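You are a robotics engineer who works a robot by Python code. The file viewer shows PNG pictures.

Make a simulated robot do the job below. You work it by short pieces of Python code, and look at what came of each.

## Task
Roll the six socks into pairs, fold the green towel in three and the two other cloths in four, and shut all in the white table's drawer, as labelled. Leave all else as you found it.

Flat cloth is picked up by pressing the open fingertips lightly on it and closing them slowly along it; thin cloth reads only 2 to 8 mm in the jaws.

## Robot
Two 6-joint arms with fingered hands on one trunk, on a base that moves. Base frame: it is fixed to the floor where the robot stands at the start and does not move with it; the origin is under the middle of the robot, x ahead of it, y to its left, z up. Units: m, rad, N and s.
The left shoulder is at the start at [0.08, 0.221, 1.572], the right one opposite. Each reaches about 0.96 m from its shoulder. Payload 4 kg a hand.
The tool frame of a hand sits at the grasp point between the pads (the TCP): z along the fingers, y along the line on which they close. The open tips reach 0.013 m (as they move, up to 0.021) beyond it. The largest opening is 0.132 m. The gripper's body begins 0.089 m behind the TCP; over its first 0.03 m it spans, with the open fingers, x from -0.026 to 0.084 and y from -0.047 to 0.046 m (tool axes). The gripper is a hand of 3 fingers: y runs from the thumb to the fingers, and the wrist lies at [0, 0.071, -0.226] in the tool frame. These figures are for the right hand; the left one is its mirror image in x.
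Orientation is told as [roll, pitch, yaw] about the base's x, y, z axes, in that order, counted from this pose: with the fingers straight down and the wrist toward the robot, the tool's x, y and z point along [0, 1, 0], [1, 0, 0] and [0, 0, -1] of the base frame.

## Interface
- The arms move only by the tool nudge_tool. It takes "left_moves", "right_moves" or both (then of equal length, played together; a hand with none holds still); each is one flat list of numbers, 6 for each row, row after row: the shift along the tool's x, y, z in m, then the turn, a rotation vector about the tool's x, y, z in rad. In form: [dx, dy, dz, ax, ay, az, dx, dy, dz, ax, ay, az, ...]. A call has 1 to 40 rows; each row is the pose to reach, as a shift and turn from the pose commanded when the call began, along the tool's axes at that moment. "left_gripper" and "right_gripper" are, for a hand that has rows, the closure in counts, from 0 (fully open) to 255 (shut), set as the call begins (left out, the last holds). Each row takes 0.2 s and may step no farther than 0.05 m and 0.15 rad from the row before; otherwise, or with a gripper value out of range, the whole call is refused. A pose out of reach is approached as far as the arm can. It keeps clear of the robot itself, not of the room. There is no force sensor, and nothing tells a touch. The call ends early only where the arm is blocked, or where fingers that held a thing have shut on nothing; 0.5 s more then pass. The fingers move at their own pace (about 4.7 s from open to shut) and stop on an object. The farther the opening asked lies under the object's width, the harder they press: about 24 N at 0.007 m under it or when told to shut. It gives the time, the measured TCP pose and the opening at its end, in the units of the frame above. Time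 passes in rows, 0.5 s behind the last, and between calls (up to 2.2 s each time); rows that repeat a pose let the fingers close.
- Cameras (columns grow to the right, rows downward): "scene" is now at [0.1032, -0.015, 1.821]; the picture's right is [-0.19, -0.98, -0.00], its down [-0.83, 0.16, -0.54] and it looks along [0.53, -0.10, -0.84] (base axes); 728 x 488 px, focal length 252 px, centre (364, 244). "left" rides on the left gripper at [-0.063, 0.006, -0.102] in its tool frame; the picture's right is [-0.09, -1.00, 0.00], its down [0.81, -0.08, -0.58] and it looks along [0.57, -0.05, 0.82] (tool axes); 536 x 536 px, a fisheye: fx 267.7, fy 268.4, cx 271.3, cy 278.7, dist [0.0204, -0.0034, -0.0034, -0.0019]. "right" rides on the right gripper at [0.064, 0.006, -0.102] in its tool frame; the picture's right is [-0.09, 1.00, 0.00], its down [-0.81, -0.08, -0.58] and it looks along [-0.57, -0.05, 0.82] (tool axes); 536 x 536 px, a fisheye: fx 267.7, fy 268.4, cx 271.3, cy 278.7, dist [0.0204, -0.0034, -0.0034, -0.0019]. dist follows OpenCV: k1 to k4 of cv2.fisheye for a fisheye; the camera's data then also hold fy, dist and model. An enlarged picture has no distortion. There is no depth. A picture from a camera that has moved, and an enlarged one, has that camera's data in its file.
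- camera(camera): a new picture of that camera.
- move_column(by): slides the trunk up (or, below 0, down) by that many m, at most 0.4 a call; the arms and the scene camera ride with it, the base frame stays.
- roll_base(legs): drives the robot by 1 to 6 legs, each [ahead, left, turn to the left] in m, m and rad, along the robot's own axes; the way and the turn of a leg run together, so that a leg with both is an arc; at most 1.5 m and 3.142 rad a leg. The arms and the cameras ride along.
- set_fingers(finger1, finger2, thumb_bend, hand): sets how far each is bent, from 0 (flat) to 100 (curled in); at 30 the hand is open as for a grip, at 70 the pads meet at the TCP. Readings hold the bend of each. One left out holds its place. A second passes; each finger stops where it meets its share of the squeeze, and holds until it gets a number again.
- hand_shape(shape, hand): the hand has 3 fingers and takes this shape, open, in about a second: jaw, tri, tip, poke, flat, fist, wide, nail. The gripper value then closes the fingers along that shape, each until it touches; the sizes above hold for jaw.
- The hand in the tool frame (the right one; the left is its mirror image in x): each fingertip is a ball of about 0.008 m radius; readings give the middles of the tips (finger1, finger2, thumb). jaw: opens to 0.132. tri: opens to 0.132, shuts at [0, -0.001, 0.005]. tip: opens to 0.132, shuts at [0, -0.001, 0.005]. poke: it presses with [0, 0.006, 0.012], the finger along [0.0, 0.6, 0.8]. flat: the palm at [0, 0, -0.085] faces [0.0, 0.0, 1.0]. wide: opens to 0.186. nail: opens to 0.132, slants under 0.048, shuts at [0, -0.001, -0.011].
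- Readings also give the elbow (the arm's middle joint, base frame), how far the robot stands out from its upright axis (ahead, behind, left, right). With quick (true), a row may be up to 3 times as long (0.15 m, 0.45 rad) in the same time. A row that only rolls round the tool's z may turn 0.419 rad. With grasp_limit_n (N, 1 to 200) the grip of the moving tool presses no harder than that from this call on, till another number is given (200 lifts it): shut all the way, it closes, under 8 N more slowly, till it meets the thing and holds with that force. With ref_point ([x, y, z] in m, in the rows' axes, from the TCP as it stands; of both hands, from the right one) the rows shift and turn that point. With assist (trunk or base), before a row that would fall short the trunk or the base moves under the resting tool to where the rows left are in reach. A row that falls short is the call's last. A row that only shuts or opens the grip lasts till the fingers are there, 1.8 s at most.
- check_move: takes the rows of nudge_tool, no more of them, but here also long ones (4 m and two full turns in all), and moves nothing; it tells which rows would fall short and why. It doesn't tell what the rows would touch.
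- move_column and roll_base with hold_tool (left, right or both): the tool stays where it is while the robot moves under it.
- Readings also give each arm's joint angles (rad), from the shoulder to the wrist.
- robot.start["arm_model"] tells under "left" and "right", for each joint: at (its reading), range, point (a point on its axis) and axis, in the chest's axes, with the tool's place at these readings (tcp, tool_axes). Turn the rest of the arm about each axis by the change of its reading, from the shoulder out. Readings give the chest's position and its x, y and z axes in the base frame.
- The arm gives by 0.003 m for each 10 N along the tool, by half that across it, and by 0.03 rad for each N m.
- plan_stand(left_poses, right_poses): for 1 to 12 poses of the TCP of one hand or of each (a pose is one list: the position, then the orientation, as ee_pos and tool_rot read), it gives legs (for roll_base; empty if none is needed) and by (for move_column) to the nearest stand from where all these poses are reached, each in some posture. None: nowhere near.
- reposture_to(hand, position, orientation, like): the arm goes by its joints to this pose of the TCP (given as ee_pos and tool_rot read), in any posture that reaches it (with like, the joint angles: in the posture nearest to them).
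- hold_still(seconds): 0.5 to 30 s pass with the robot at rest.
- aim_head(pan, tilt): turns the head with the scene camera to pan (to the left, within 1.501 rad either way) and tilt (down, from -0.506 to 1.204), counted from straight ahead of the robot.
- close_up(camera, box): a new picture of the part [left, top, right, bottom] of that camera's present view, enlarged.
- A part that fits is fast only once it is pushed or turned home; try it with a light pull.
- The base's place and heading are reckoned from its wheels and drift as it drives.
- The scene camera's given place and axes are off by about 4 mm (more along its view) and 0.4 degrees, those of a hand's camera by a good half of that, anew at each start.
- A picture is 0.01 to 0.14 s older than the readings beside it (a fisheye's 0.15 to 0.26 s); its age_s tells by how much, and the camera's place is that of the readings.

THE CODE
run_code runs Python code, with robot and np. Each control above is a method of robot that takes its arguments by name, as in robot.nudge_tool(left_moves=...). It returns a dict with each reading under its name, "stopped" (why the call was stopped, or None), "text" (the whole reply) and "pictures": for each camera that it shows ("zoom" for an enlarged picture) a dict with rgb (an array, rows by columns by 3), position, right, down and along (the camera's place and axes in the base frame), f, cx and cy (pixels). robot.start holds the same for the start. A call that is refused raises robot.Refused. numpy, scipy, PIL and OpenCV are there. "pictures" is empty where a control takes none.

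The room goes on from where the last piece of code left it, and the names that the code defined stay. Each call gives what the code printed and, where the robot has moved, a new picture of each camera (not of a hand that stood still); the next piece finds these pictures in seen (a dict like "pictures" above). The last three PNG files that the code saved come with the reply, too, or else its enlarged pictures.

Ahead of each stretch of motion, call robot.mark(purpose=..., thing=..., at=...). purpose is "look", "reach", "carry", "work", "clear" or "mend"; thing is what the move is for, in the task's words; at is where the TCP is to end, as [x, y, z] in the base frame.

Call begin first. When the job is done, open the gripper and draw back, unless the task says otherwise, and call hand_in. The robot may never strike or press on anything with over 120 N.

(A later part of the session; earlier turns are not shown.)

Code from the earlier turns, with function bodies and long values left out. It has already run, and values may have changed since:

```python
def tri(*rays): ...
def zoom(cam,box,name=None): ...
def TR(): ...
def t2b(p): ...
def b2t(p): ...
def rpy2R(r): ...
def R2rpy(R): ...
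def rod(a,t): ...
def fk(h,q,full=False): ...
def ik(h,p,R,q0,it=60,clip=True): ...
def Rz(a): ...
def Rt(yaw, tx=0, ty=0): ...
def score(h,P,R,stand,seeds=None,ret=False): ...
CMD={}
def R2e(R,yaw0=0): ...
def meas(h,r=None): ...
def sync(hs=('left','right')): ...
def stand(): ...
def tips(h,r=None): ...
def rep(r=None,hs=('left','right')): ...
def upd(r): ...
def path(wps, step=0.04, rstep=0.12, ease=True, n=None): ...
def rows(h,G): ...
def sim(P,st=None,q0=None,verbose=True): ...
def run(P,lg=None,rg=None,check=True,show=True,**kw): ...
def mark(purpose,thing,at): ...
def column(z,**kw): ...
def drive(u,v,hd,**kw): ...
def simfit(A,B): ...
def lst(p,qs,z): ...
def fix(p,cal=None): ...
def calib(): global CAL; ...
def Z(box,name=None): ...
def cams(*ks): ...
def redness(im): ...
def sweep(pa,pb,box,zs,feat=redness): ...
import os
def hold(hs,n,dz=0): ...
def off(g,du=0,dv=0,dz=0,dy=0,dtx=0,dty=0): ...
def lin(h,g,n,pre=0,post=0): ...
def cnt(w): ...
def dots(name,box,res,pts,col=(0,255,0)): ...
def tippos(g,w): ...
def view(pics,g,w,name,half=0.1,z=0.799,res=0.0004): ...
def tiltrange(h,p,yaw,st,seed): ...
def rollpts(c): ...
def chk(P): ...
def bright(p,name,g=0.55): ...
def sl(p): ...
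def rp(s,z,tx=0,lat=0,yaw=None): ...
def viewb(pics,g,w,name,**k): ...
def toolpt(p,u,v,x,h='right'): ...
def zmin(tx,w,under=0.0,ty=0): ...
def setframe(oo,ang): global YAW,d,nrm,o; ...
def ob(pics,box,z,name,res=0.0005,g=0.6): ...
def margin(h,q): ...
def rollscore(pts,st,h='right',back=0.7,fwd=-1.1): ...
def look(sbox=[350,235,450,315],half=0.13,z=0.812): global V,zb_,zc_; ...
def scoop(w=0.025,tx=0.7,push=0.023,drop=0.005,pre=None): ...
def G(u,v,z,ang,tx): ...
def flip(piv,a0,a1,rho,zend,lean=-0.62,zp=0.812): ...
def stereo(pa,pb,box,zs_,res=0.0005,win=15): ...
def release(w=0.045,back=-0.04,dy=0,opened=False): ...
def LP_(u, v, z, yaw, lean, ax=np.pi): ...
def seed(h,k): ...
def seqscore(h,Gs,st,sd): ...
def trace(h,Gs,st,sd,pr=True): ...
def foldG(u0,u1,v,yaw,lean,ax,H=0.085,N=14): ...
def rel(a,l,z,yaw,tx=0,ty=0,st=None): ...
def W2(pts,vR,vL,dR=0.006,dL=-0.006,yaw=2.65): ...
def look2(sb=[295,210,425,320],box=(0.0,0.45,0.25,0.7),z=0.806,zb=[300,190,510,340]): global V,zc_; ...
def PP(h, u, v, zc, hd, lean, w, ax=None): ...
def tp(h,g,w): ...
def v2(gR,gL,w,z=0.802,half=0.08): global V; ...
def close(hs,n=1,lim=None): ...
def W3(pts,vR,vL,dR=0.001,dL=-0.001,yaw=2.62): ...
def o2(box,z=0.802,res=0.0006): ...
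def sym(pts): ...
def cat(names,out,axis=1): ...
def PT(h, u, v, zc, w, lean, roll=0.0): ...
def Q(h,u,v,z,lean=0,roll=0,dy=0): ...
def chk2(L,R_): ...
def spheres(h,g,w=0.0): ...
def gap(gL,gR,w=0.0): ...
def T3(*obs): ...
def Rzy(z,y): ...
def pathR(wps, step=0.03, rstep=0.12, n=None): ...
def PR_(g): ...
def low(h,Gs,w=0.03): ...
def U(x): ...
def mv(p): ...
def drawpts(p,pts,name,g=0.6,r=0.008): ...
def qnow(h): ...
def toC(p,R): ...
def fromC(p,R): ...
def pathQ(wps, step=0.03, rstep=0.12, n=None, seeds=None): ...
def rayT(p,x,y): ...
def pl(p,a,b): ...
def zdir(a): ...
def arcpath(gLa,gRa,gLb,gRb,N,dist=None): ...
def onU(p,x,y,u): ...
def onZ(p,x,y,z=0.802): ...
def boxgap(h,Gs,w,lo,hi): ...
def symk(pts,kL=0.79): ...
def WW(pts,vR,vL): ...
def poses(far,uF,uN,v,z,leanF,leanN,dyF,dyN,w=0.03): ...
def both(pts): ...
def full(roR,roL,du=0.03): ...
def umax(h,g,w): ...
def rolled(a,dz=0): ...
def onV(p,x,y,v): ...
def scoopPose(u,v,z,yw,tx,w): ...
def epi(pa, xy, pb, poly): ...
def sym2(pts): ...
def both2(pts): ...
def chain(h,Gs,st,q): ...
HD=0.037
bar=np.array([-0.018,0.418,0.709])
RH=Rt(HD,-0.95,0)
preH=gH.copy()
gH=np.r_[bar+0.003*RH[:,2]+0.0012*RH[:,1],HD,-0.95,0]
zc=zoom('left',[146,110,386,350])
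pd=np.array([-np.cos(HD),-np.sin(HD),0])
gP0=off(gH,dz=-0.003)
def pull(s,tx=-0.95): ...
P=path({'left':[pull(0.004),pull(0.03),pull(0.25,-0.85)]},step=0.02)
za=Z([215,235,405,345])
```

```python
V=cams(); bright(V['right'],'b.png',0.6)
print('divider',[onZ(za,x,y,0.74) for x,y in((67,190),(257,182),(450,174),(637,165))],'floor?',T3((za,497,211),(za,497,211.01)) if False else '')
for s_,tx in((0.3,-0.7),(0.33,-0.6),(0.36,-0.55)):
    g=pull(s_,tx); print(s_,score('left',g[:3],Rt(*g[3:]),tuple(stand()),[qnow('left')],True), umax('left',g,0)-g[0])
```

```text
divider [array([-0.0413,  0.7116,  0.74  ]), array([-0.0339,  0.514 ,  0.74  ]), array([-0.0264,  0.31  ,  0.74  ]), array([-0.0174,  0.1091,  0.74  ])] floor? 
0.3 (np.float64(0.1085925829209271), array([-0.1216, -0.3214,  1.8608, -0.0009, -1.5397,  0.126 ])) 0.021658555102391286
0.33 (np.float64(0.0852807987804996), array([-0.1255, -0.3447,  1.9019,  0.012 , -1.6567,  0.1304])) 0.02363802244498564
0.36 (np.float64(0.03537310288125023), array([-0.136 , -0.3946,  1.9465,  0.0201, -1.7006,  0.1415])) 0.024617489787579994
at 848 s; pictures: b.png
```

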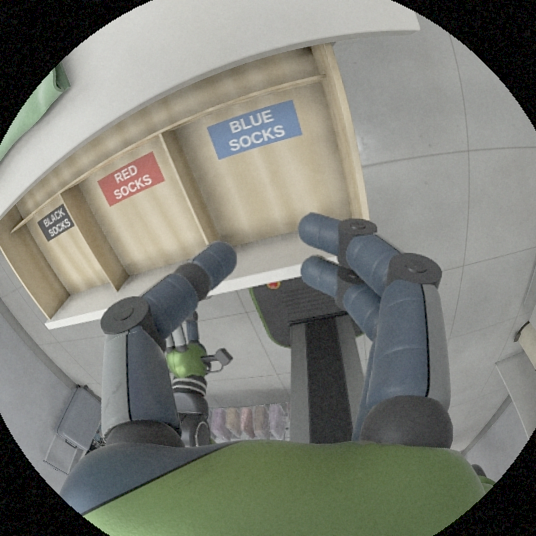

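```python
s0=stand(); mark('work','drawer',pull(0.42))
drive(s0[0]-0.12,s0[1]-0.0045,s0[2],hold_tool='left'); upd(robot.hold_still(seconds=0.5)); sync(); rep()
gP0=CMD['left'].copy(); gP0[:3]-=0.25*pd; gP0[3:]=[HD,-0.85,0]
P=path({'left':[pull(0.34,-0.85)]},step=0.018); ok,_=sim(P); run(P)
za=Z([200,240,410,375]); bright(za,'a.png',0.7)
```

```text
l [-0.2636  0.4085  0.702   0.0377 -0.853   0.    ] err [0. 0. 0.] w 0.0 tipz [0.7021 0.7018 0.7007] bend [72.0, 72.0, 71.0] q [-0.07  0.04  1.47 -0.01 -1.35  0.08]
r [-0.2097  0.1771  0.9397 -1.7373  0.051   0.    ] err [0. 0. 0.] w 0.0289 tipz [0.9333 0.9334 0.936 ] bend [61.0, 61.0, 62.0] q [-0.18  0.56  1.49  0.69 -1.68  2.16]
t 851.3 stand [-0.851  0.196  0.031  1.339]
 sim left rows 7 margin,row,joint (np.float64(0.23), 6, 1) max dq 0.04 lowest elbow/wrist 0.905  [] end [-0.09 -0.2   1.7  -0.02 -1.36  0.1 ]
l [-0.3514  0.4051  0.7021  0.0377 -0.853   0.002 ] err [ 0.0021 -0.0001  0.0001] w 0.0 tipz [0.7022 0.702  0.7008] bend [72.0, 72.0, 71.0] q [-0.09 -0.2   1.71 -0.02 -1.35  0.1 ]
t 853.2 stand [-0.851  0.196  0.031  1.339]
at 853 s; pictures: scene, right, left, a.png
```

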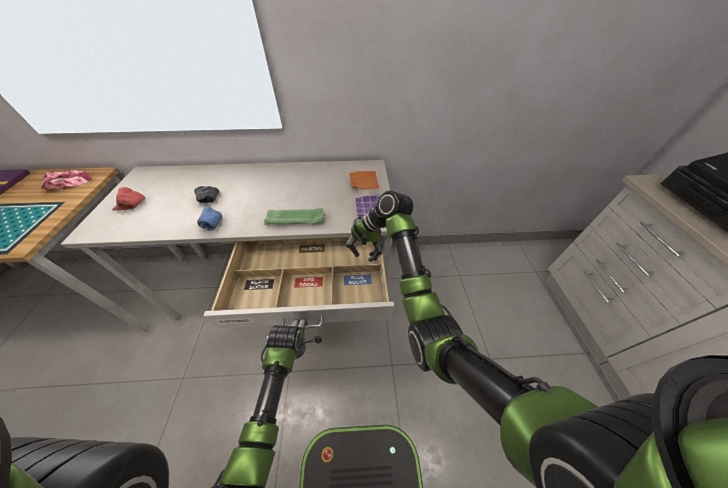

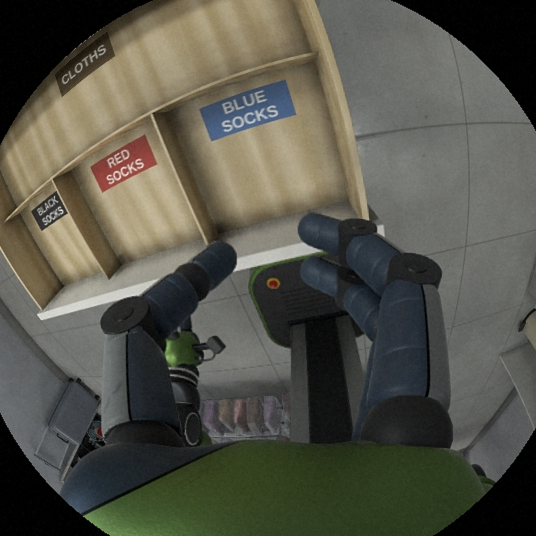

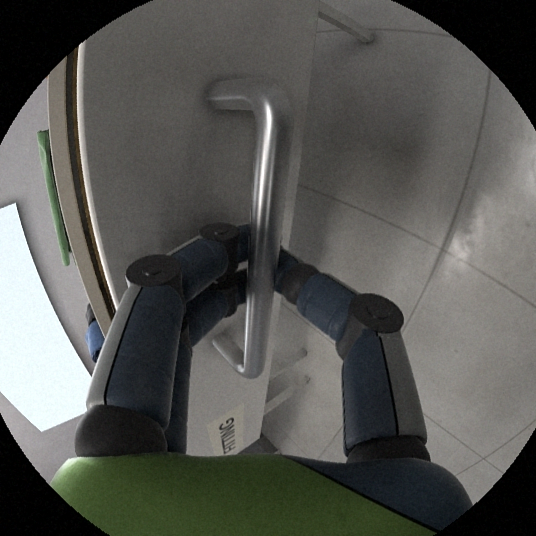

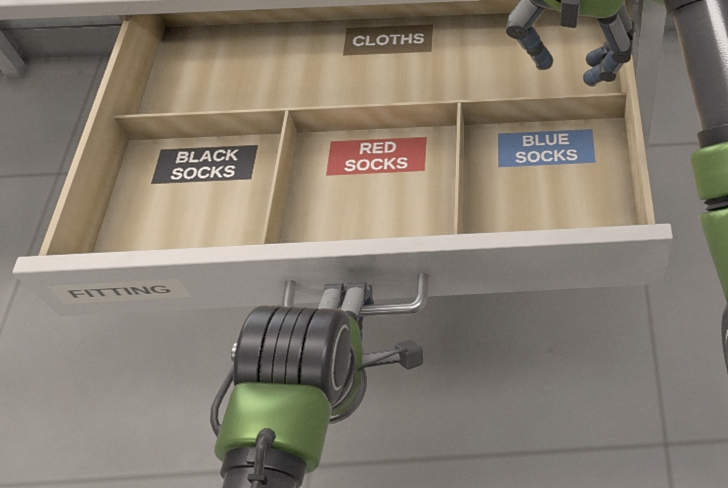

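```python
V=cams(); zr=V['right']
print('floor blue label',T3((za,498,134),(zr,201,110)),T3((za,596,163),(zr,294,114)),T3((za,499,167),(zr,213,140)))
fl=T3((za,596,163),(zr,294,114))[0][2]
print('divider top',T3((za,460,101),(zr,153,112)),T3((za,626,94),(zr,313,53)),T3((za,287,110),(zr,54,179)))
print('front top corner',T3((za,671,225),(zr,383,227)),T3((za,17,258),(zr,42,312)))
ob(za,(-0.36,0.16,0.02,0.8),fl,'o.png',0.001,0.8)
zs=Z([290,230,400,275]); bright(zs,'a.png',0.6)
```

```text
floor blue label (array([-0.1113,  0.2649,  0.6606]), array([0.0004, 0.0004])) (array([-0.1533,  0.1434,  0.6556]), array([0.0025, 0.0025])) (array([-0.1583,  0.2626,  0.6577]), array([0.0008, 0.0008]))
divider top (array([-0.0944,  0.3102,  0.7102]), array([0.0007, 0.0007])) (array([-0.0829,  0.1044,  0.7035]), array([0.0029, 0.0029])) (array([-0.1052,  0.522 ,  0.7101]), array([0.0002, 0.0002]))
front top corner (array([-0.2953,  0.0715,  0.7586]), array([0.0014, 0.0014])) (array([-0.3196,  0.7484,  0.747 ]), array([0.0042, 0.0042]))
at 853 s; pictures: o.png, a.png
```

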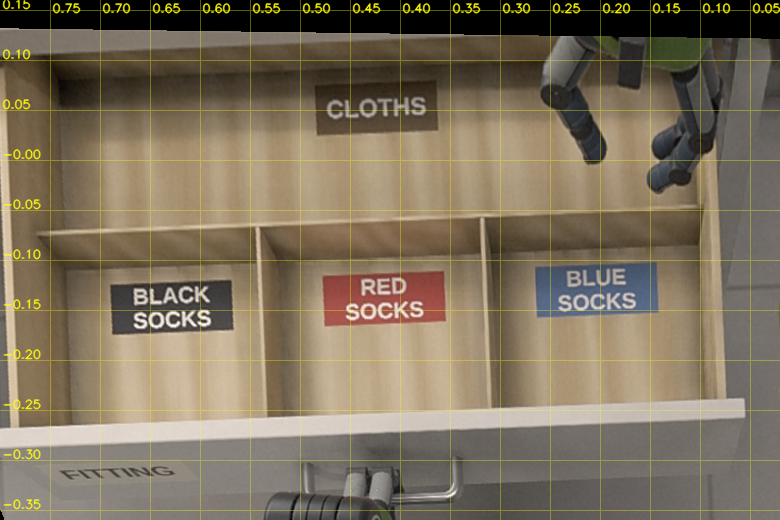

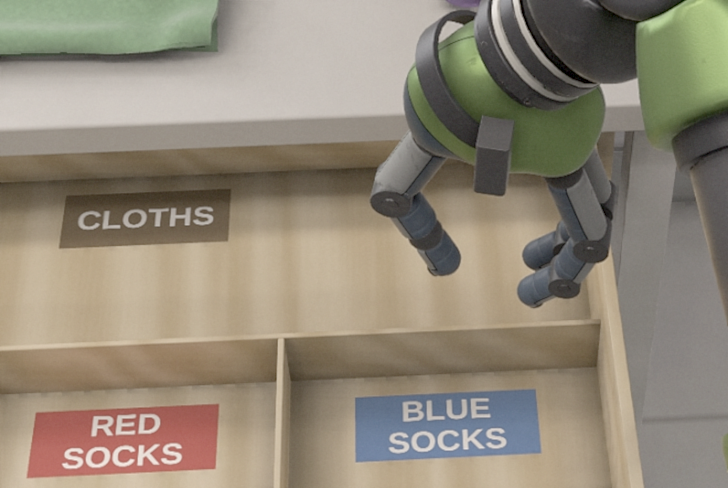

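```python
s_=0.34
while s_<0.415:
    s_+=0.012; g=pull(s_,-0.85+0.8*(s_-0.34))
    r=upd(robot.nudge_tool(left_moves=rows('left',[g]))); CMD['left']=g
    er=-(meas('left')[:3]-g[:3])@pd; print(round(s_,3),round(er,4),r['left_bend'],r['stopped'])
    if er>0.0042 or r['stopped']: break
rep(hs=['left'])
```

```text
0.352 0.0021 [72.0, 72.0, 71.0] None
0.364 0.0026 [72.0, 72.0, 71.0] None
0.376 0.0018 [72.0, 72.0, 71.0] None
0.388 0.002 [72.0, 72.0, 71.0] None
0.4 0.0019 [72.0, 72.0, 71.0] None
0.412 0.0022 [72.0, 72.0, 71.0] None
0.424 0.0062 [72.0, 72.0, 71.0] None
l [-0.4313  0.402   0.7019  0.0397 -0.787   0.002 ] err [ 0.0062 -0.0001 -0.0001] w 0.0 tipz [0.702  0.7015 0.7005] bend [72.0, 72.0, 71.0] q [-0.12 -0.38  1.87 -0.01 -1.4   0.13]
t 858.1 stand [-0.851  0.196  0.031  1.339]
at 858 s; pictures: scene, left
```

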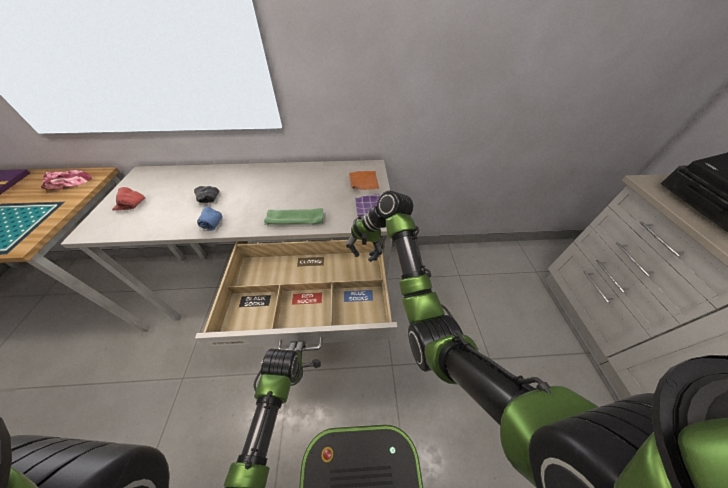

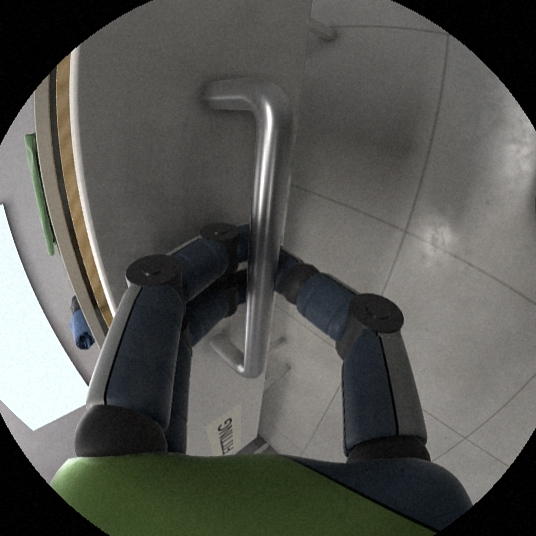

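```python
def tilt(h,u,v,z,yw,tx,tl):
    # yw>0 magnitude, tl: wrist leant outward about the u axis
    s=-1 if h=='right' else 1
    R_=rod(np.array([1.,0,0]),-s*tl)@Rt(s*yw,tx,0); return np.r_[u,v,z,R2e(R_,s*yw)]
for tl in(0.2,0.28,0.36):
  for sep in(0.06,0.07,0.08):
    gL=tilt('left',0.25,0.147+sep/2,0.82,2.65,-0.15,tl); gR=tilt('right',0.25,0.147-sep/2,0.82,2.65,-0.15,tl)
    print(tl,sep,gap(gL,gR,0.045),gap(gL,gR,0.0),tp('left',gL,0.045).round(3).tolist())
for cz in(1.339,1.25):
  for su,sv in((-0.45,0.147),(-0.52,0.147),(-0.52,0.22),(-0.58,0.147)):
    stt=(su,sv,0.037,cz); o_=[]
    for h,s in(('left',1),('right',-1)):
        g=tilt(h,0.25,0.147+s*0.035,0.82,2.65,-0.15,0.28); o_.append(round(float(score(h,g[:3],Rt(*g[3:]),stt,None)),2))
    print(cz,su,sv,o_)
for cz in(1.339,1.25):
  for su in(-0.55,-0.62,-0.68):
    stt=(su,0.39,0.037,cz); o_=[]
    for u,z,tx in((-0.21,0.83,0),(-0.14,0.78,0.1),(-0.035,0.685,0.35)):
        g=tilt('left',u,0.39+0.035,z,2.65,tx,0.28); o_.append(round(float(score('left',g[:3],Rt(*g[3:]),stt,None)),2))
    print('place',cz,su,o_)
```

```text
0.2 0.06 (-0.007, (3, 3)) (-0.007, (3, 3)) [[0.228, 0.202, 0.815], [0.217, 0.181, 0.819], [0.276, 0.162, 0.813]]
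0.2 0.07 (0.003, (3, 3)) (0.003, (3, 3)) [[0.228, 0.207, 0.815], [0.217, 0.186, 0.819], [0.276, 0.167, 0.813]]
0.2 0.08 (0.013, (3, 3)) (0.013, (3, 3)) [[0.228, 0.212, 0.815], [0.217, 0.191, 0.819], [0.276, 0.172, 0.813]]
0.28 0.06 (-0.0, (12, 12)) (0.009, (12, 12)) [[0.228, 0.201, 0.813], [0.217, 0.181, 0.819], [0.276, 0.161, 0.815]]
0.28 0.07 (0.01, (12, 12)) (0.019, (12, 12)) [[0.228, 0.206, 0.813], [0.217, 0.186, 0.819], [0.276, 0.166, 0.815]]
0.28 0.08 (0.02, (12, 12)) (0.029, (12, 12)) [[0.228, 0.211, 0.813], [0.217, 0.191, 0.819], [0.276, 0.171, 0.815]]
0.36 0.06 (0.005, (13, 13)) (0.015, (12, 12)) [[0.228, 0.2, 0.811], [0.217, 0.181, 0.818], [0.276, 0.161, 0.816]]
0.36 0.07 (0.015, (13, 13)) (0.025, (12, 12)) [[0.228, 0.205, 0.811], [0.217, 0.186, 0.818], [0.276, 0.166, 0.816]]
0.36 0.08 (0.025, (13, 13)) (0.035, (12, 12)) [[0.228, 0.21, 0.811], [0.217, 0.191, 0.818], [0.276, 0.171, 0.816]]
1.339 -0.45 0.147 [0.23, 0.22]
1.339 -0.52 0.147 [-0.13, -0.02]
1.339 -0.52 0.22 [-0.21, 0.06]
1.339 -0.58 0.147 [-0.33, -0.26]
1.25 -0.45 0.147 [0.11, 0.1]
1.25 -0.52 0.147 [0.26, 0.22]
1.25 -0.52 0.22 [-0.02, 0.31]
1.25 -0.58 0.147 [-0.25, -0.17]
place 1.339 -0.55 [-0.21, 0.05, 0.34]
place 1.339 -0.62 [-0.07, 0.12, 0.53]
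place 1.339 -0.68 [0.01, 0.18, 0.66]
place 1.25 -0.55 [-0.11, -0.1, 0.29]
place 1.25 -0.62 [-0.22, -0.01, 0.45]
place 1.25 -0.68 [-0.14, 0.04, 0.54]
at 858 s; pictures: none, as the robot has not moved
```

```python
g=pull(0.414,-0.79); mark('clear','drawer',(-0.46,0.40,0.76))
run({'left':np.array([g,g,g,g])},lg=cnt(0.034),show=False)
R_=Rt(*g[3:]); g1=g.copy(); g1[:3]-=0.022*R_[:,2]; g1[4]=-0.72
g2=off(g1,-0.008,0,0.055,dtx=0.12); g3=off(g2,0.02,-0.01,0.07,dy=0.2,dtx=0.15)
P=path({'left':[g1,g2,g3]},step=0.02); ok,_=sim(P); FRONT=((-0.405,0.05,0.65),(-0.38,0.77,0.768)); print(boxgap('left',P['left'],0.034,*FRONT))
hL_=tilt('left',-0.215,0.27,0.93,2.5,0.1,0.2); hR_=tilt('right',-0.215,0.125,0.93,2.5,0.1,0.2)
sv_=dict(CMD); 
if ok and chk(P):
    run(P)
    P2=pathQ({'left':[PR_(hL_)],'right':[PR_(hR_)]}); sim(P2); print(P2['left'][::3].round(3)); print([gap(a,b,0.04)[0] for a,b in zip(P2['left'],P2['right'])][::2],low('left',P2['left']))
```

```text
sim left rows 9 margin,row,joint (np.float64(0.0), 5, 4) max dq 0.12 lowest elbow/wrist 0.922 BAD [(5, np.float64(0.007)), (6, np.float64(0.048)), (7, np.float64(0.087)), (8, np.float64(0.102))] end [-0.14 -0.12  2.16  0.11 -2.01  0.41]
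0.0011
at 860 s; pictures: scene, left
```

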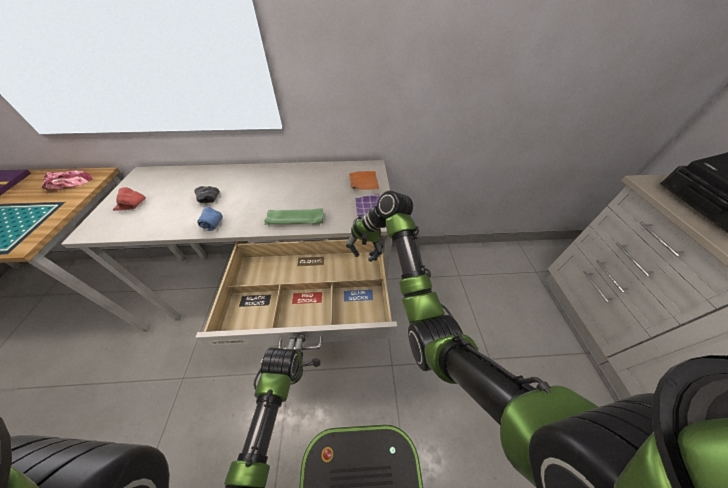

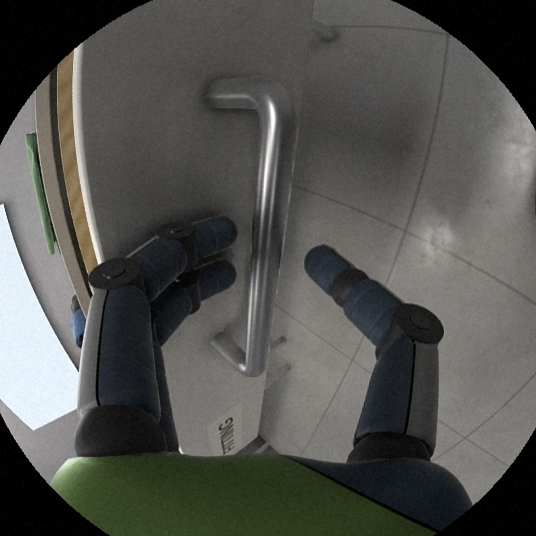

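```python
g=CMD['left'].copy(); R_=Rt(*g[3:]); g1=g.copy(); g1[:3]-=0.024*R_[:,2]
g2=off(g1,-0.006,0,0.06); g3=off(g2,0.03,-0.005,0.06,dy=0.15,dtx=-0.08)
P=path({'left':[g1,g2,g3]},step=0.022); ok,qs=sim(P); print(boxgap('left',P['left'],0.034,*FRONT))
if ok and chk(P):
    run(P,show=False)
    P2=pathQ({'left':[PR_(hL_)],'right':[PR_(hR_)]}); sim(P2); print(P2['left'][::3].round(3)); print([gap(a,b,0.04)[0] for a,b in zip(P2['left'],P2['right'])][::2],low('left',P2['left']))
```

```text
sim left rows 8 margin,row,joint (np.float64(-0.0), 3, 1) max dq 0.10 lowest elbow/wrist 0.920  [] end [-0.23 -0.37  2.23 -0.07 -1.71  0.37]
0.0031
 sim left rows 23 margin,row,joint (np.float64(0.08), 0, 1) max dq 0.11 lowest elbow/wrist 0.962  [] end [-0.14  0.38  1.68  0.54 -1.29  2.74]
 sim right rows 23 margin,row,joint (np.float64(0.26), 22, 5) max dq 0.03 lowest elbow/wrist 1.000  [] end [-0.07  0.34  1.73  0.54 -1.31  2.74]
[[-0.412  0.398  0.84   0.288 -0.877 -0.051]
 [-0.373  0.401  0.844  0.792 -0.841 -0.309]
 [-0.342  0.4    0.847  1.209 -0.701 -0.477]
 [-0.315  0.391  0.849  1.524 -0.502 -0.523]
 [-0.291  0.374  0.855  1.778 -0.285 -0.471]
 [-0.268  0.347  0.867  2.009 -0.078 -0.34 ]
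 [-0.244  0.313  0.889  2.244  0.095 -0.14 ]
 [-0.218  0.275  0.924  2.492  0.208  0.125]]
[0.251, 0.228, 0.199, 0.175, 0.159, 0.153, 0.156, 0.136, 0.115, 0.098, 0.087, 0.082] 0.808
at 862 s; pictures: scene, left
```

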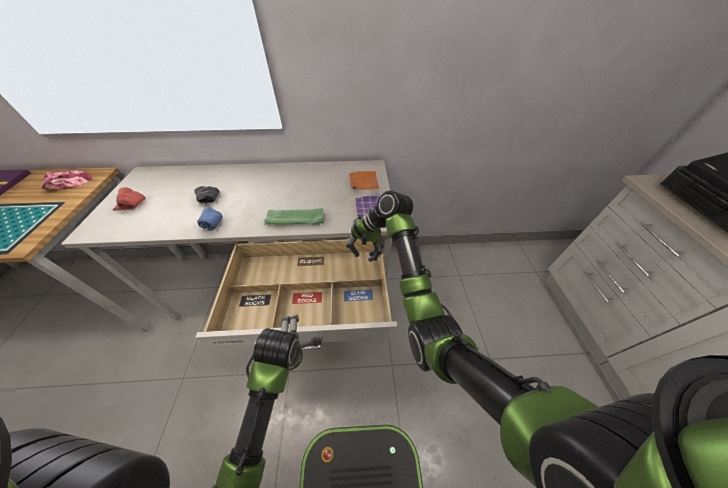

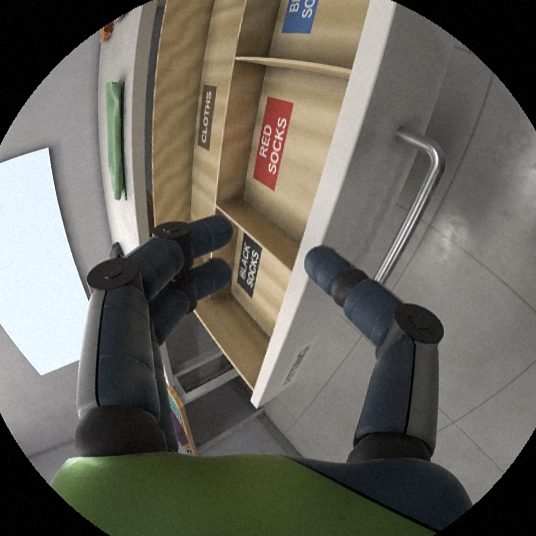

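```python
Vd=cams(); zd=Z([190,232,410,345]); bright(zd,'d.png',0.8)
mark('reach','purple cloth',(0.17,0.075,0.93))
if chk(P2): run(P2,lg=cnt(0.045),rg=cnt(0.045),show=False)
Ve=cams()
drive(-0.46,0.147,0.037); upd(robot.hold_still(seconds=0.5)); sync(); rep()
V=cams(); o2((0.05,0.35,0.0,0.3),0.808,0.0006)
```

```text
l [0.1741 0.2329 0.931  2.5387 0.213  0.164 ] err [0. 0. 0.] w 0.0445 tipz [0.9167 0.9207 0.9337] bend [56.0, 56.0, 56.0] q [-0.14  0.38  1.7   0.54 -1.3   2.74]
r [ 0.1751  0.088   0.9304 -2.5143  0.218  -0.164 ] err [0. 0. 0.] w 0.0439 tipz [0.917  0.9212 0.9338] bend [56.0, 57.0, 57.0] q [-0.07  0.34  1.75  0.54 -1.31  2.75]
t 870.6 stand [-0.46   0.151  0.047  1.339]
at 871 s; pictures: scene, right, left, d.png, h.png
```

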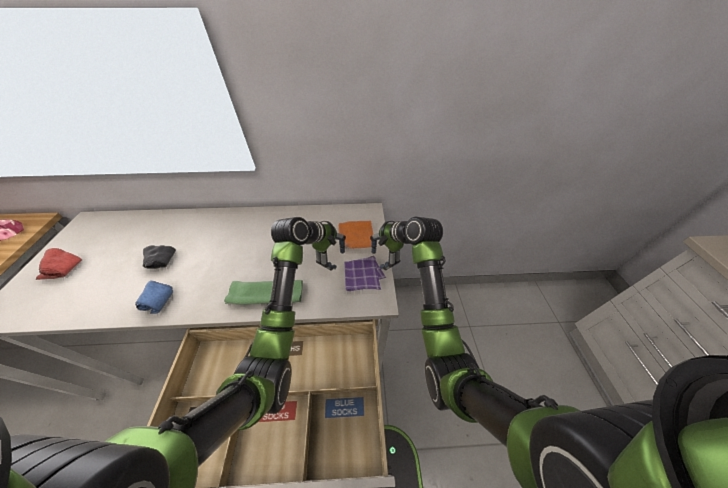

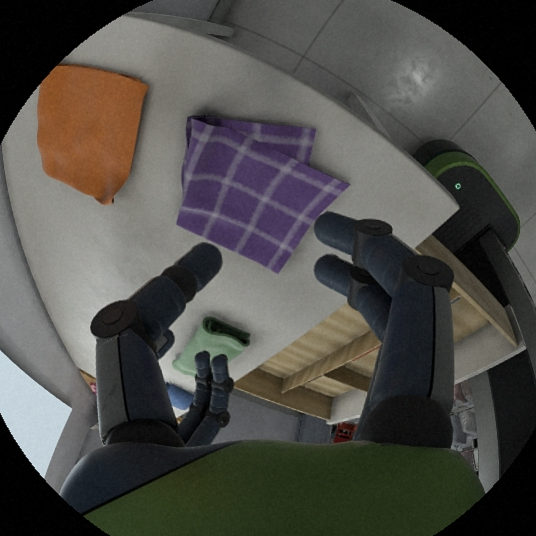

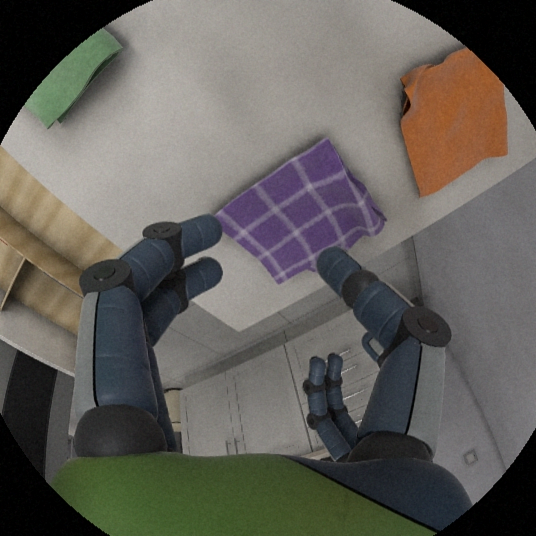

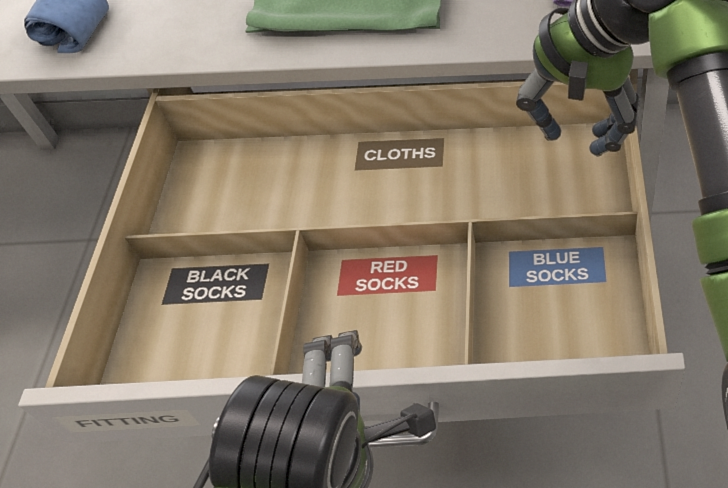

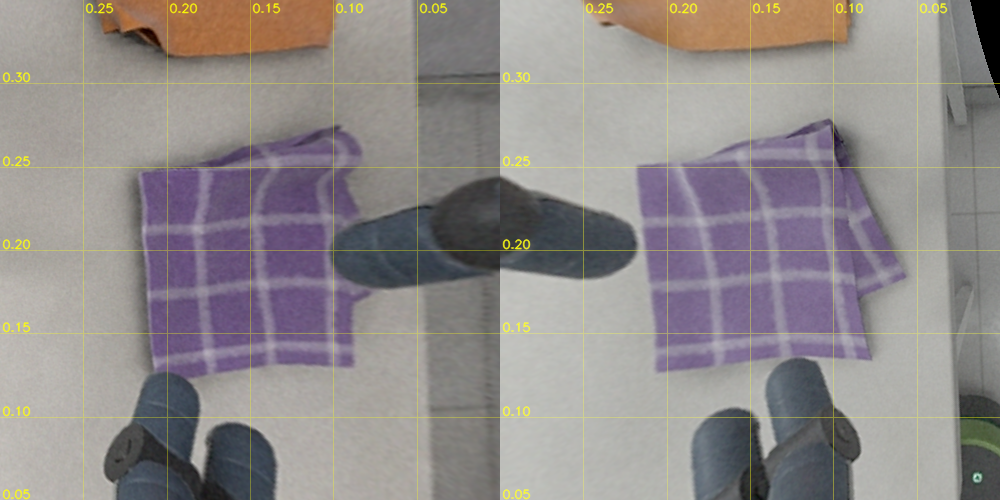

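```python
def loopPose(h,thumb,yw,tl,w,zT,zF):
    # thumb ball at (u,v,zT); the inner finger's ball at height zF
    best=None
    for tx in np.arange(-0.3,0.2,0.004):
        g=tilt(h,0,0,0,yw,tx,tl); T=tp(h,g,w); T[2]=g[:3]+Rt(*g[3:])@np.array([0,-(w/2+0.008),0.004])
        e=abs((T[1,2]-T[2,2])-(zF-zT))
        if best is None or e<best[0]: best=(e,g,T)
    _,g,T=best; g=g.copy(); g[:3]=np.r_[thumb,zT]-T[2]; return g
wP=0.036
gL=loopPose('left',(0.2595,0.187),2.68,0.2,wP,0.8102,0.8135); gR=loopPose('right',(0.278,0.121),2.68,0.1,wP,0.8098,0.8132)
for h,g in(('left',gL),('right',gR)): print(h,g.round(3),tp(h,g,wP).round(4).tolist(),round(float(score(h,g[:3],Rt(*g[3:]),tuple(stand()),[qnow(h)])),2))
print(gap(gL,gR,wP),gap(gL,gR,0))
```

```text
left [ 0.237  0.199  0.815  2.664 -0.041  0.179] [[0.2186, 0.2213, 0.8092], [0.2079, 0.2002, 0.8135], [0.2594, 0.1869, 0.8092]] 0.18
right [ 0.255  0.109  0.815 -2.672 -0.063 -0.09 ] [[0.237, 0.0869, 0.811], [0.2263, 0.1083, 0.8132], [0.2779, 0.1211, 0.8088]] 0.14
(0.016, (3, 3)) (0.016, (3, 3))
at 871 s; pictures: none, as the robot has not moved
```

```python
wp={'left':[PR_(off(gL,-0.005,0.004,0.05)),PR_(off(gL,0.003,0,0.018)),PR_(gL)],'right':[PR_(off(gR,-0.005,-0.004,0.05)),PR_(off(gR,0.003,0,0.018)),PR_(gR)]}
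P=pathR(wp,step=0.018); ok,_=sim(P); print(min(gap(a,b,0.045)[0] for a,b in zip(P['left'],P['right'])))
if ok and chk(P):
    mark('reach','purple cloth',gR); run(P,lg=cnt(wP),rg=cnt(wP))
    b=zoom('right',[130,130,410,410]); bright(b,'b.png',0.6); c=zoom('left',[126,130,406,410]); bright(c,'c.png',0.8); cat(['c.png','b.png'],'h.png'); os.remove('b.png'); os.remove('c.png')
    za=Z([325,235,405,300]); bright(za,'a.png',0.7)
```

```text
sim left rows 11 margin,row,joint (np.float64(0.12), 6, 5) max dq 0.09 lowest elbow/wrist 1.011  [] end [-0.23  0.66  0.94  0.36 -1.02  2.82]
 sim right rows 11 margin,row,joint (np.float64(0.1), 6, 5) max dq 0.10 lowest elbow/wrist 1.005  [] end [-0.18  0.66  0.97  0.25 -1.03  2.86]
0.016
l [ 0.2374  0.1995  0.8159  2.6607 -0.044   0.176 ] err [ 0.0005 -0.      0.0007] w 0.035 tipz [0.81   0.8142 0.8105] bend [60.0, 60.0, 59.0] q [-0.23  0.65  0.96  0.36 -1.03  2.83]
r [ 0.256   0.1093  0.8168 -2.6713 -0.061  -0.091 ] err [0.0008 0.0002 0.0014] w 0.0352 tipz [0.8118 0.8137 0.8112] bend [59.0, 59.0, 59.0] q [-0.18  0.65  0.99  0.25 -1.04  2.87]
t 873.1 stand [-0.46   0.151  0.047  1.339]
at 873 s; pictures: scene, right, left, h.png, a.png
```

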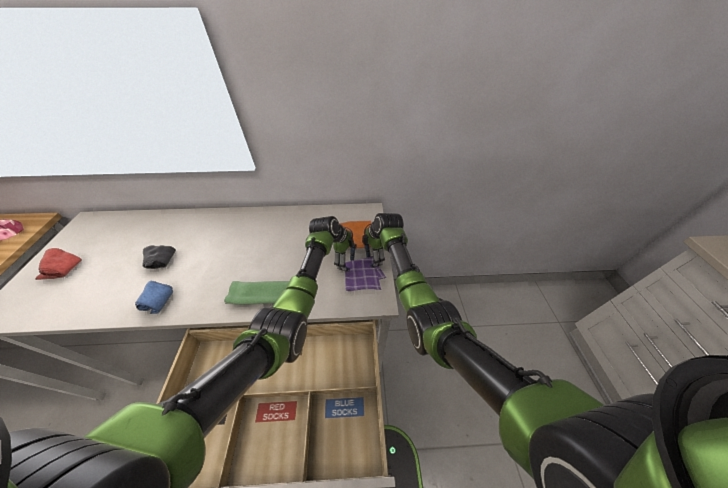

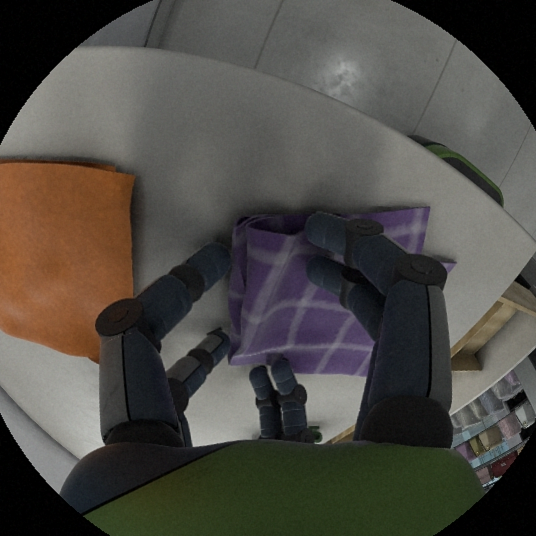

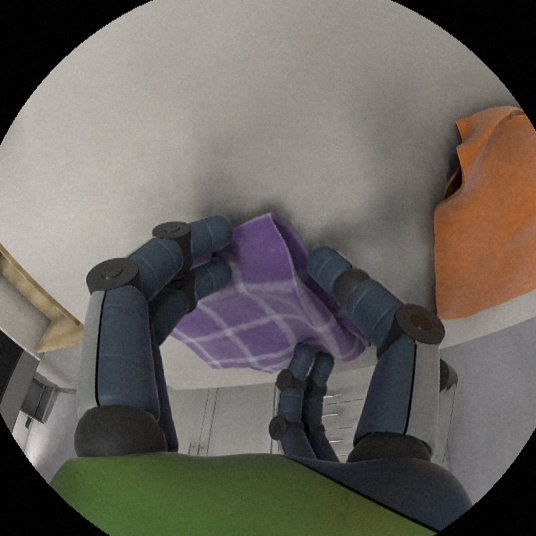

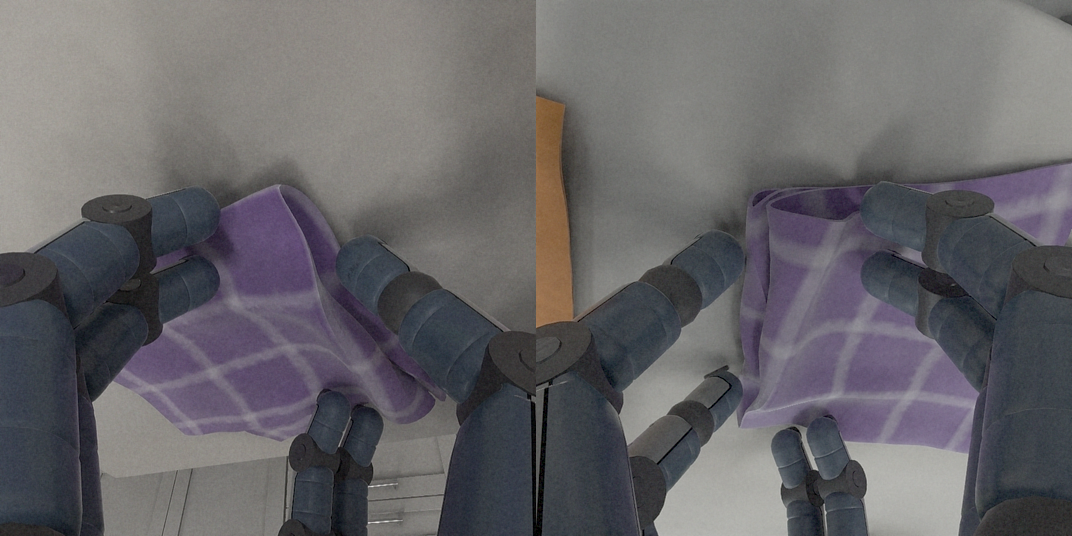

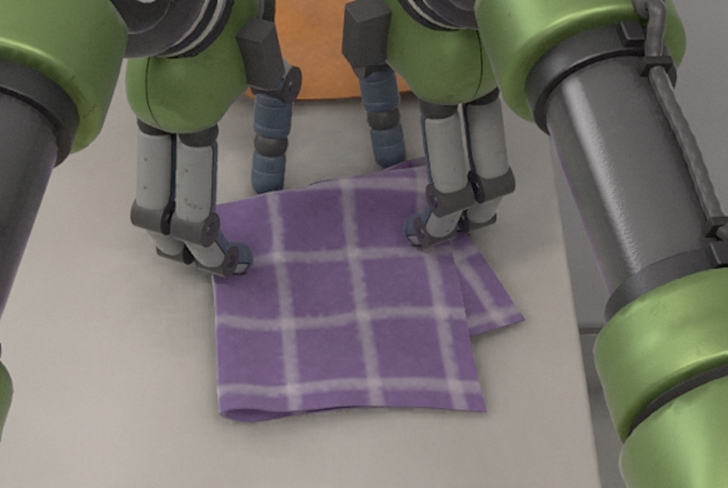

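```python
mark('carry','purple cloth',(-0.04,0.35,0.69))
run({h:np.array([off(CMD[h],dz=-0.0004)]*10) for h in('left','right')},lg=255,rg=255,grasp_limit_n=7)
b=zoom('right',[130,130,410,410]); bright(b,'b.png',0.6); c=zoom('left',[126,130,406,410]); bright(c,'c.png',0.8); cat(['c.png','b.png'],'h.png'); os.remove('b.png'); os.remove('c.png')
za=Z([325,235,405,300]); bright(za,'a.png',0.7)
```

```text
l [ 0.2369  0.1995  0.8172  2.6627 -0.044   0.176 ] err [-0.     -0.      0.0024] w 0.0 tipz [0.8093 0.8125 0.812 ] bend [70.0, 70.0, 70.0] q [-0.23  0.66  0.96  0.36 -1.04  2.83]
r [ 0.256   0.1098  0.8173 -2.6713 -0.059  -0.093 ] err [0.0007 0.0007 0.0023] w 0.0 tipz [0.8116 0.8116 0.8122] bend [69.0, 70.0, 70.0] q [-0.18  0.65  0.99  0.25 -1.04  2.86]
t 877.3 stand [-0.46   0.151  0.047  1.339]
at 878 s; pictures: scene, right, left, h.png, a.png
```

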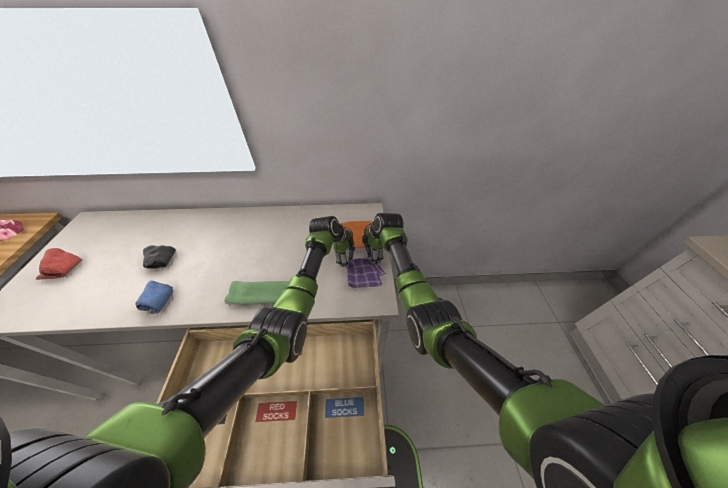

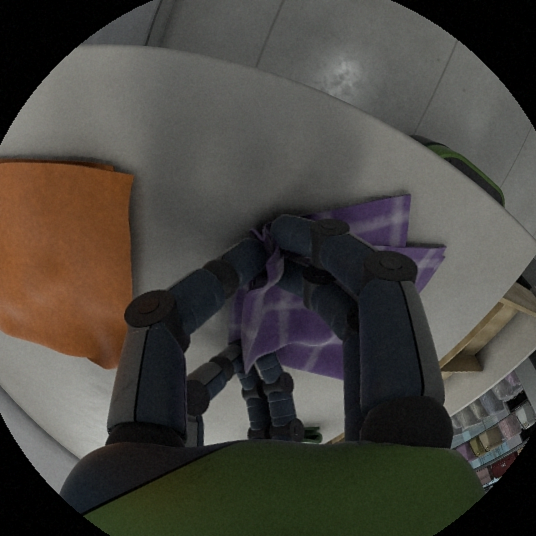

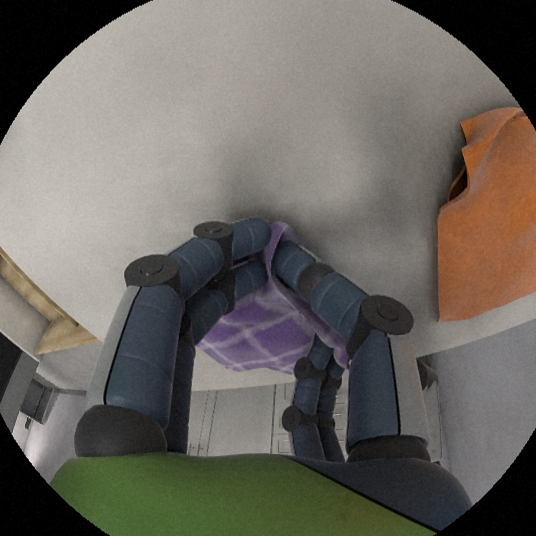

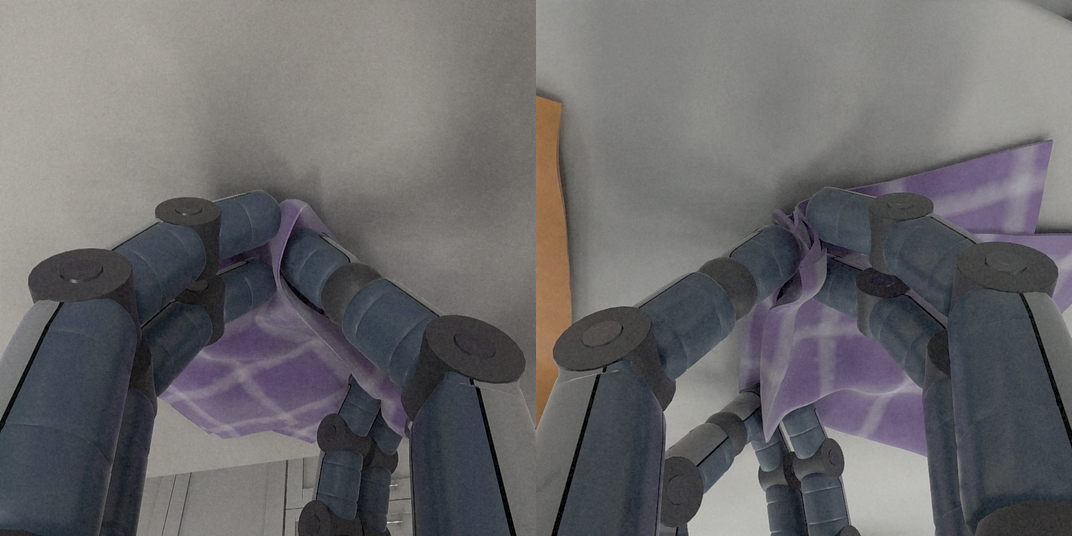

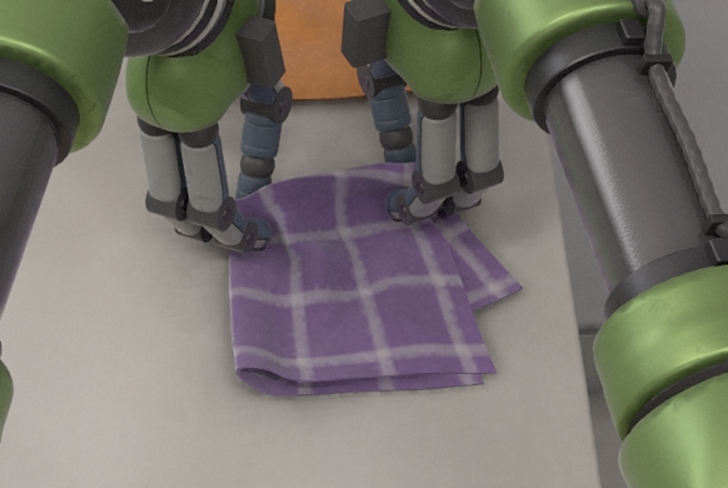

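```python
eL_=tilt('left',0.225,0.2005,0.945,2.6,0.15,0.17); eR_=tilt('right',0.228,0.1075,0.945,2.6,0.15,0.17)
wp={'left':[PR_(off(CMD['left'],dz=0.004)),PR_(off(CMD['left'],-0.004,0,0.05)),PR_(eL_)],'right':[PR_(off(CMD['right'],dz=0.004)),PR_(off(CMD['right'],-0.008,0,0.05)),PR_(eR_)]}
P=pathR(wp,step=0.016); ok,_=sim(P); print(min(gap(a,b,0)[0] for a,b in zip(P['left'],P['right'])))
if ok and chk(P):
    run(P,grasp_limit_n=12)
    za=Z([325,225,405,295]); bright(za,'a.png',0.7)
    b=zoom('right',[170,100,390,320]); bright(b,'b.png',0.6); c=zoom('left',[146,100,366,320]); bright(c,'c.png',0.8); cat(['c.png','b.png'],'h.png'); os.remove('b.png'); os.remove('c.png')
```

```text
sim left rows 11 margin,row,joint (np.float64(0.12), 3, 5) max dq 0.08 lowest elbow/wrist 1.029  [] end [-0.21  0.5   1.53  0.42 -1.18  2.85]
 sim right rows 11 margin,row,joint (np.float64(0.1), 3, 5) max dq 0.08 lowest elbow/wrist 1.021  [] end [-0.12  0.46  1.6   0.42 -1.2   2.86]
0.015
l [0.2253 0.2004 0.9449 2.6347 0.237  0.15  ] err [ 0.0003 -0.0001 -0.0001] w 0.0 tipz [0.9347 0.9382 0.9427] bend [70.0, 70.0, 70.0] q [-0.21  0.49  1.55  0.42 -1.18  2.85]
r [ 0.228   0.1074  0.9456 -2.6293  0.236  -0.147 ] err [-0.     -0.0001  0.0006] w 0.0 tipz [0.9386 0.9388 0.9433] bend [71.0, 70.0, 71.0] q [-0.12  0.45  1.62  0.42 -1.21  2.86]
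t 880.5 stand [-0.46   0.151  0.047  1.339]
at 881 s; pictures: scene, right, left, a.png, h.png
```

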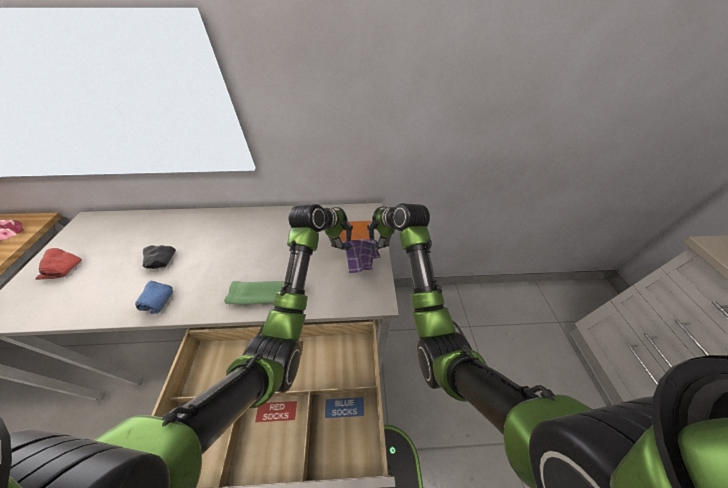

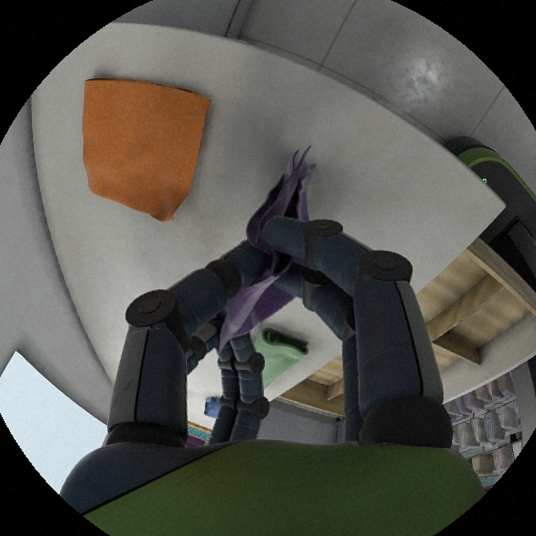

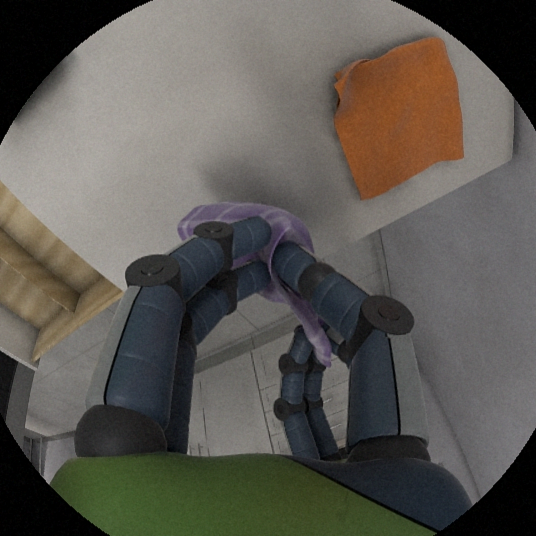

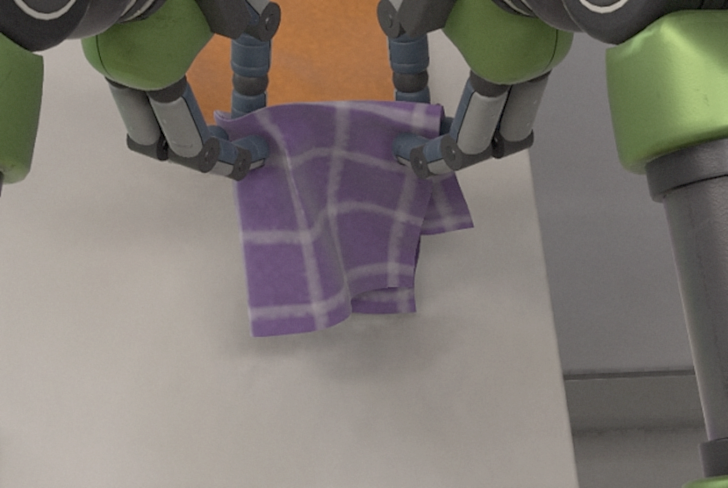

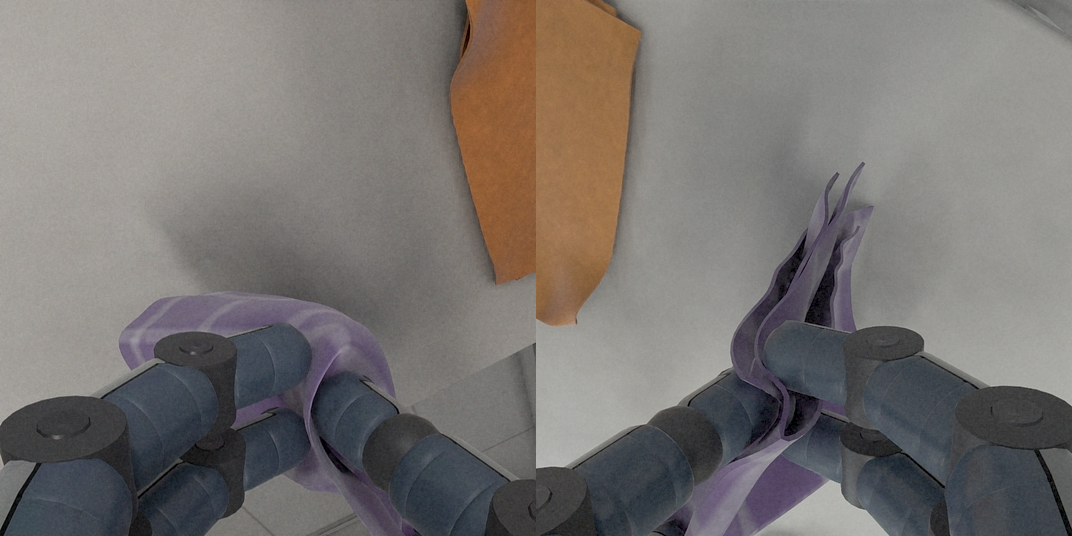

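```python
za=Z([335,230,395,282]); bright(za,'a.png',0.6)
zb=zoom('right',[235,135,345,300]); bright(zb,'b.png',0.45)
zc=zoom('left',[165,190,345,380]); bright(zc,'c.png',0.6)
```

```text
at 881 s; pictures: a.png, b.png, c.png
```

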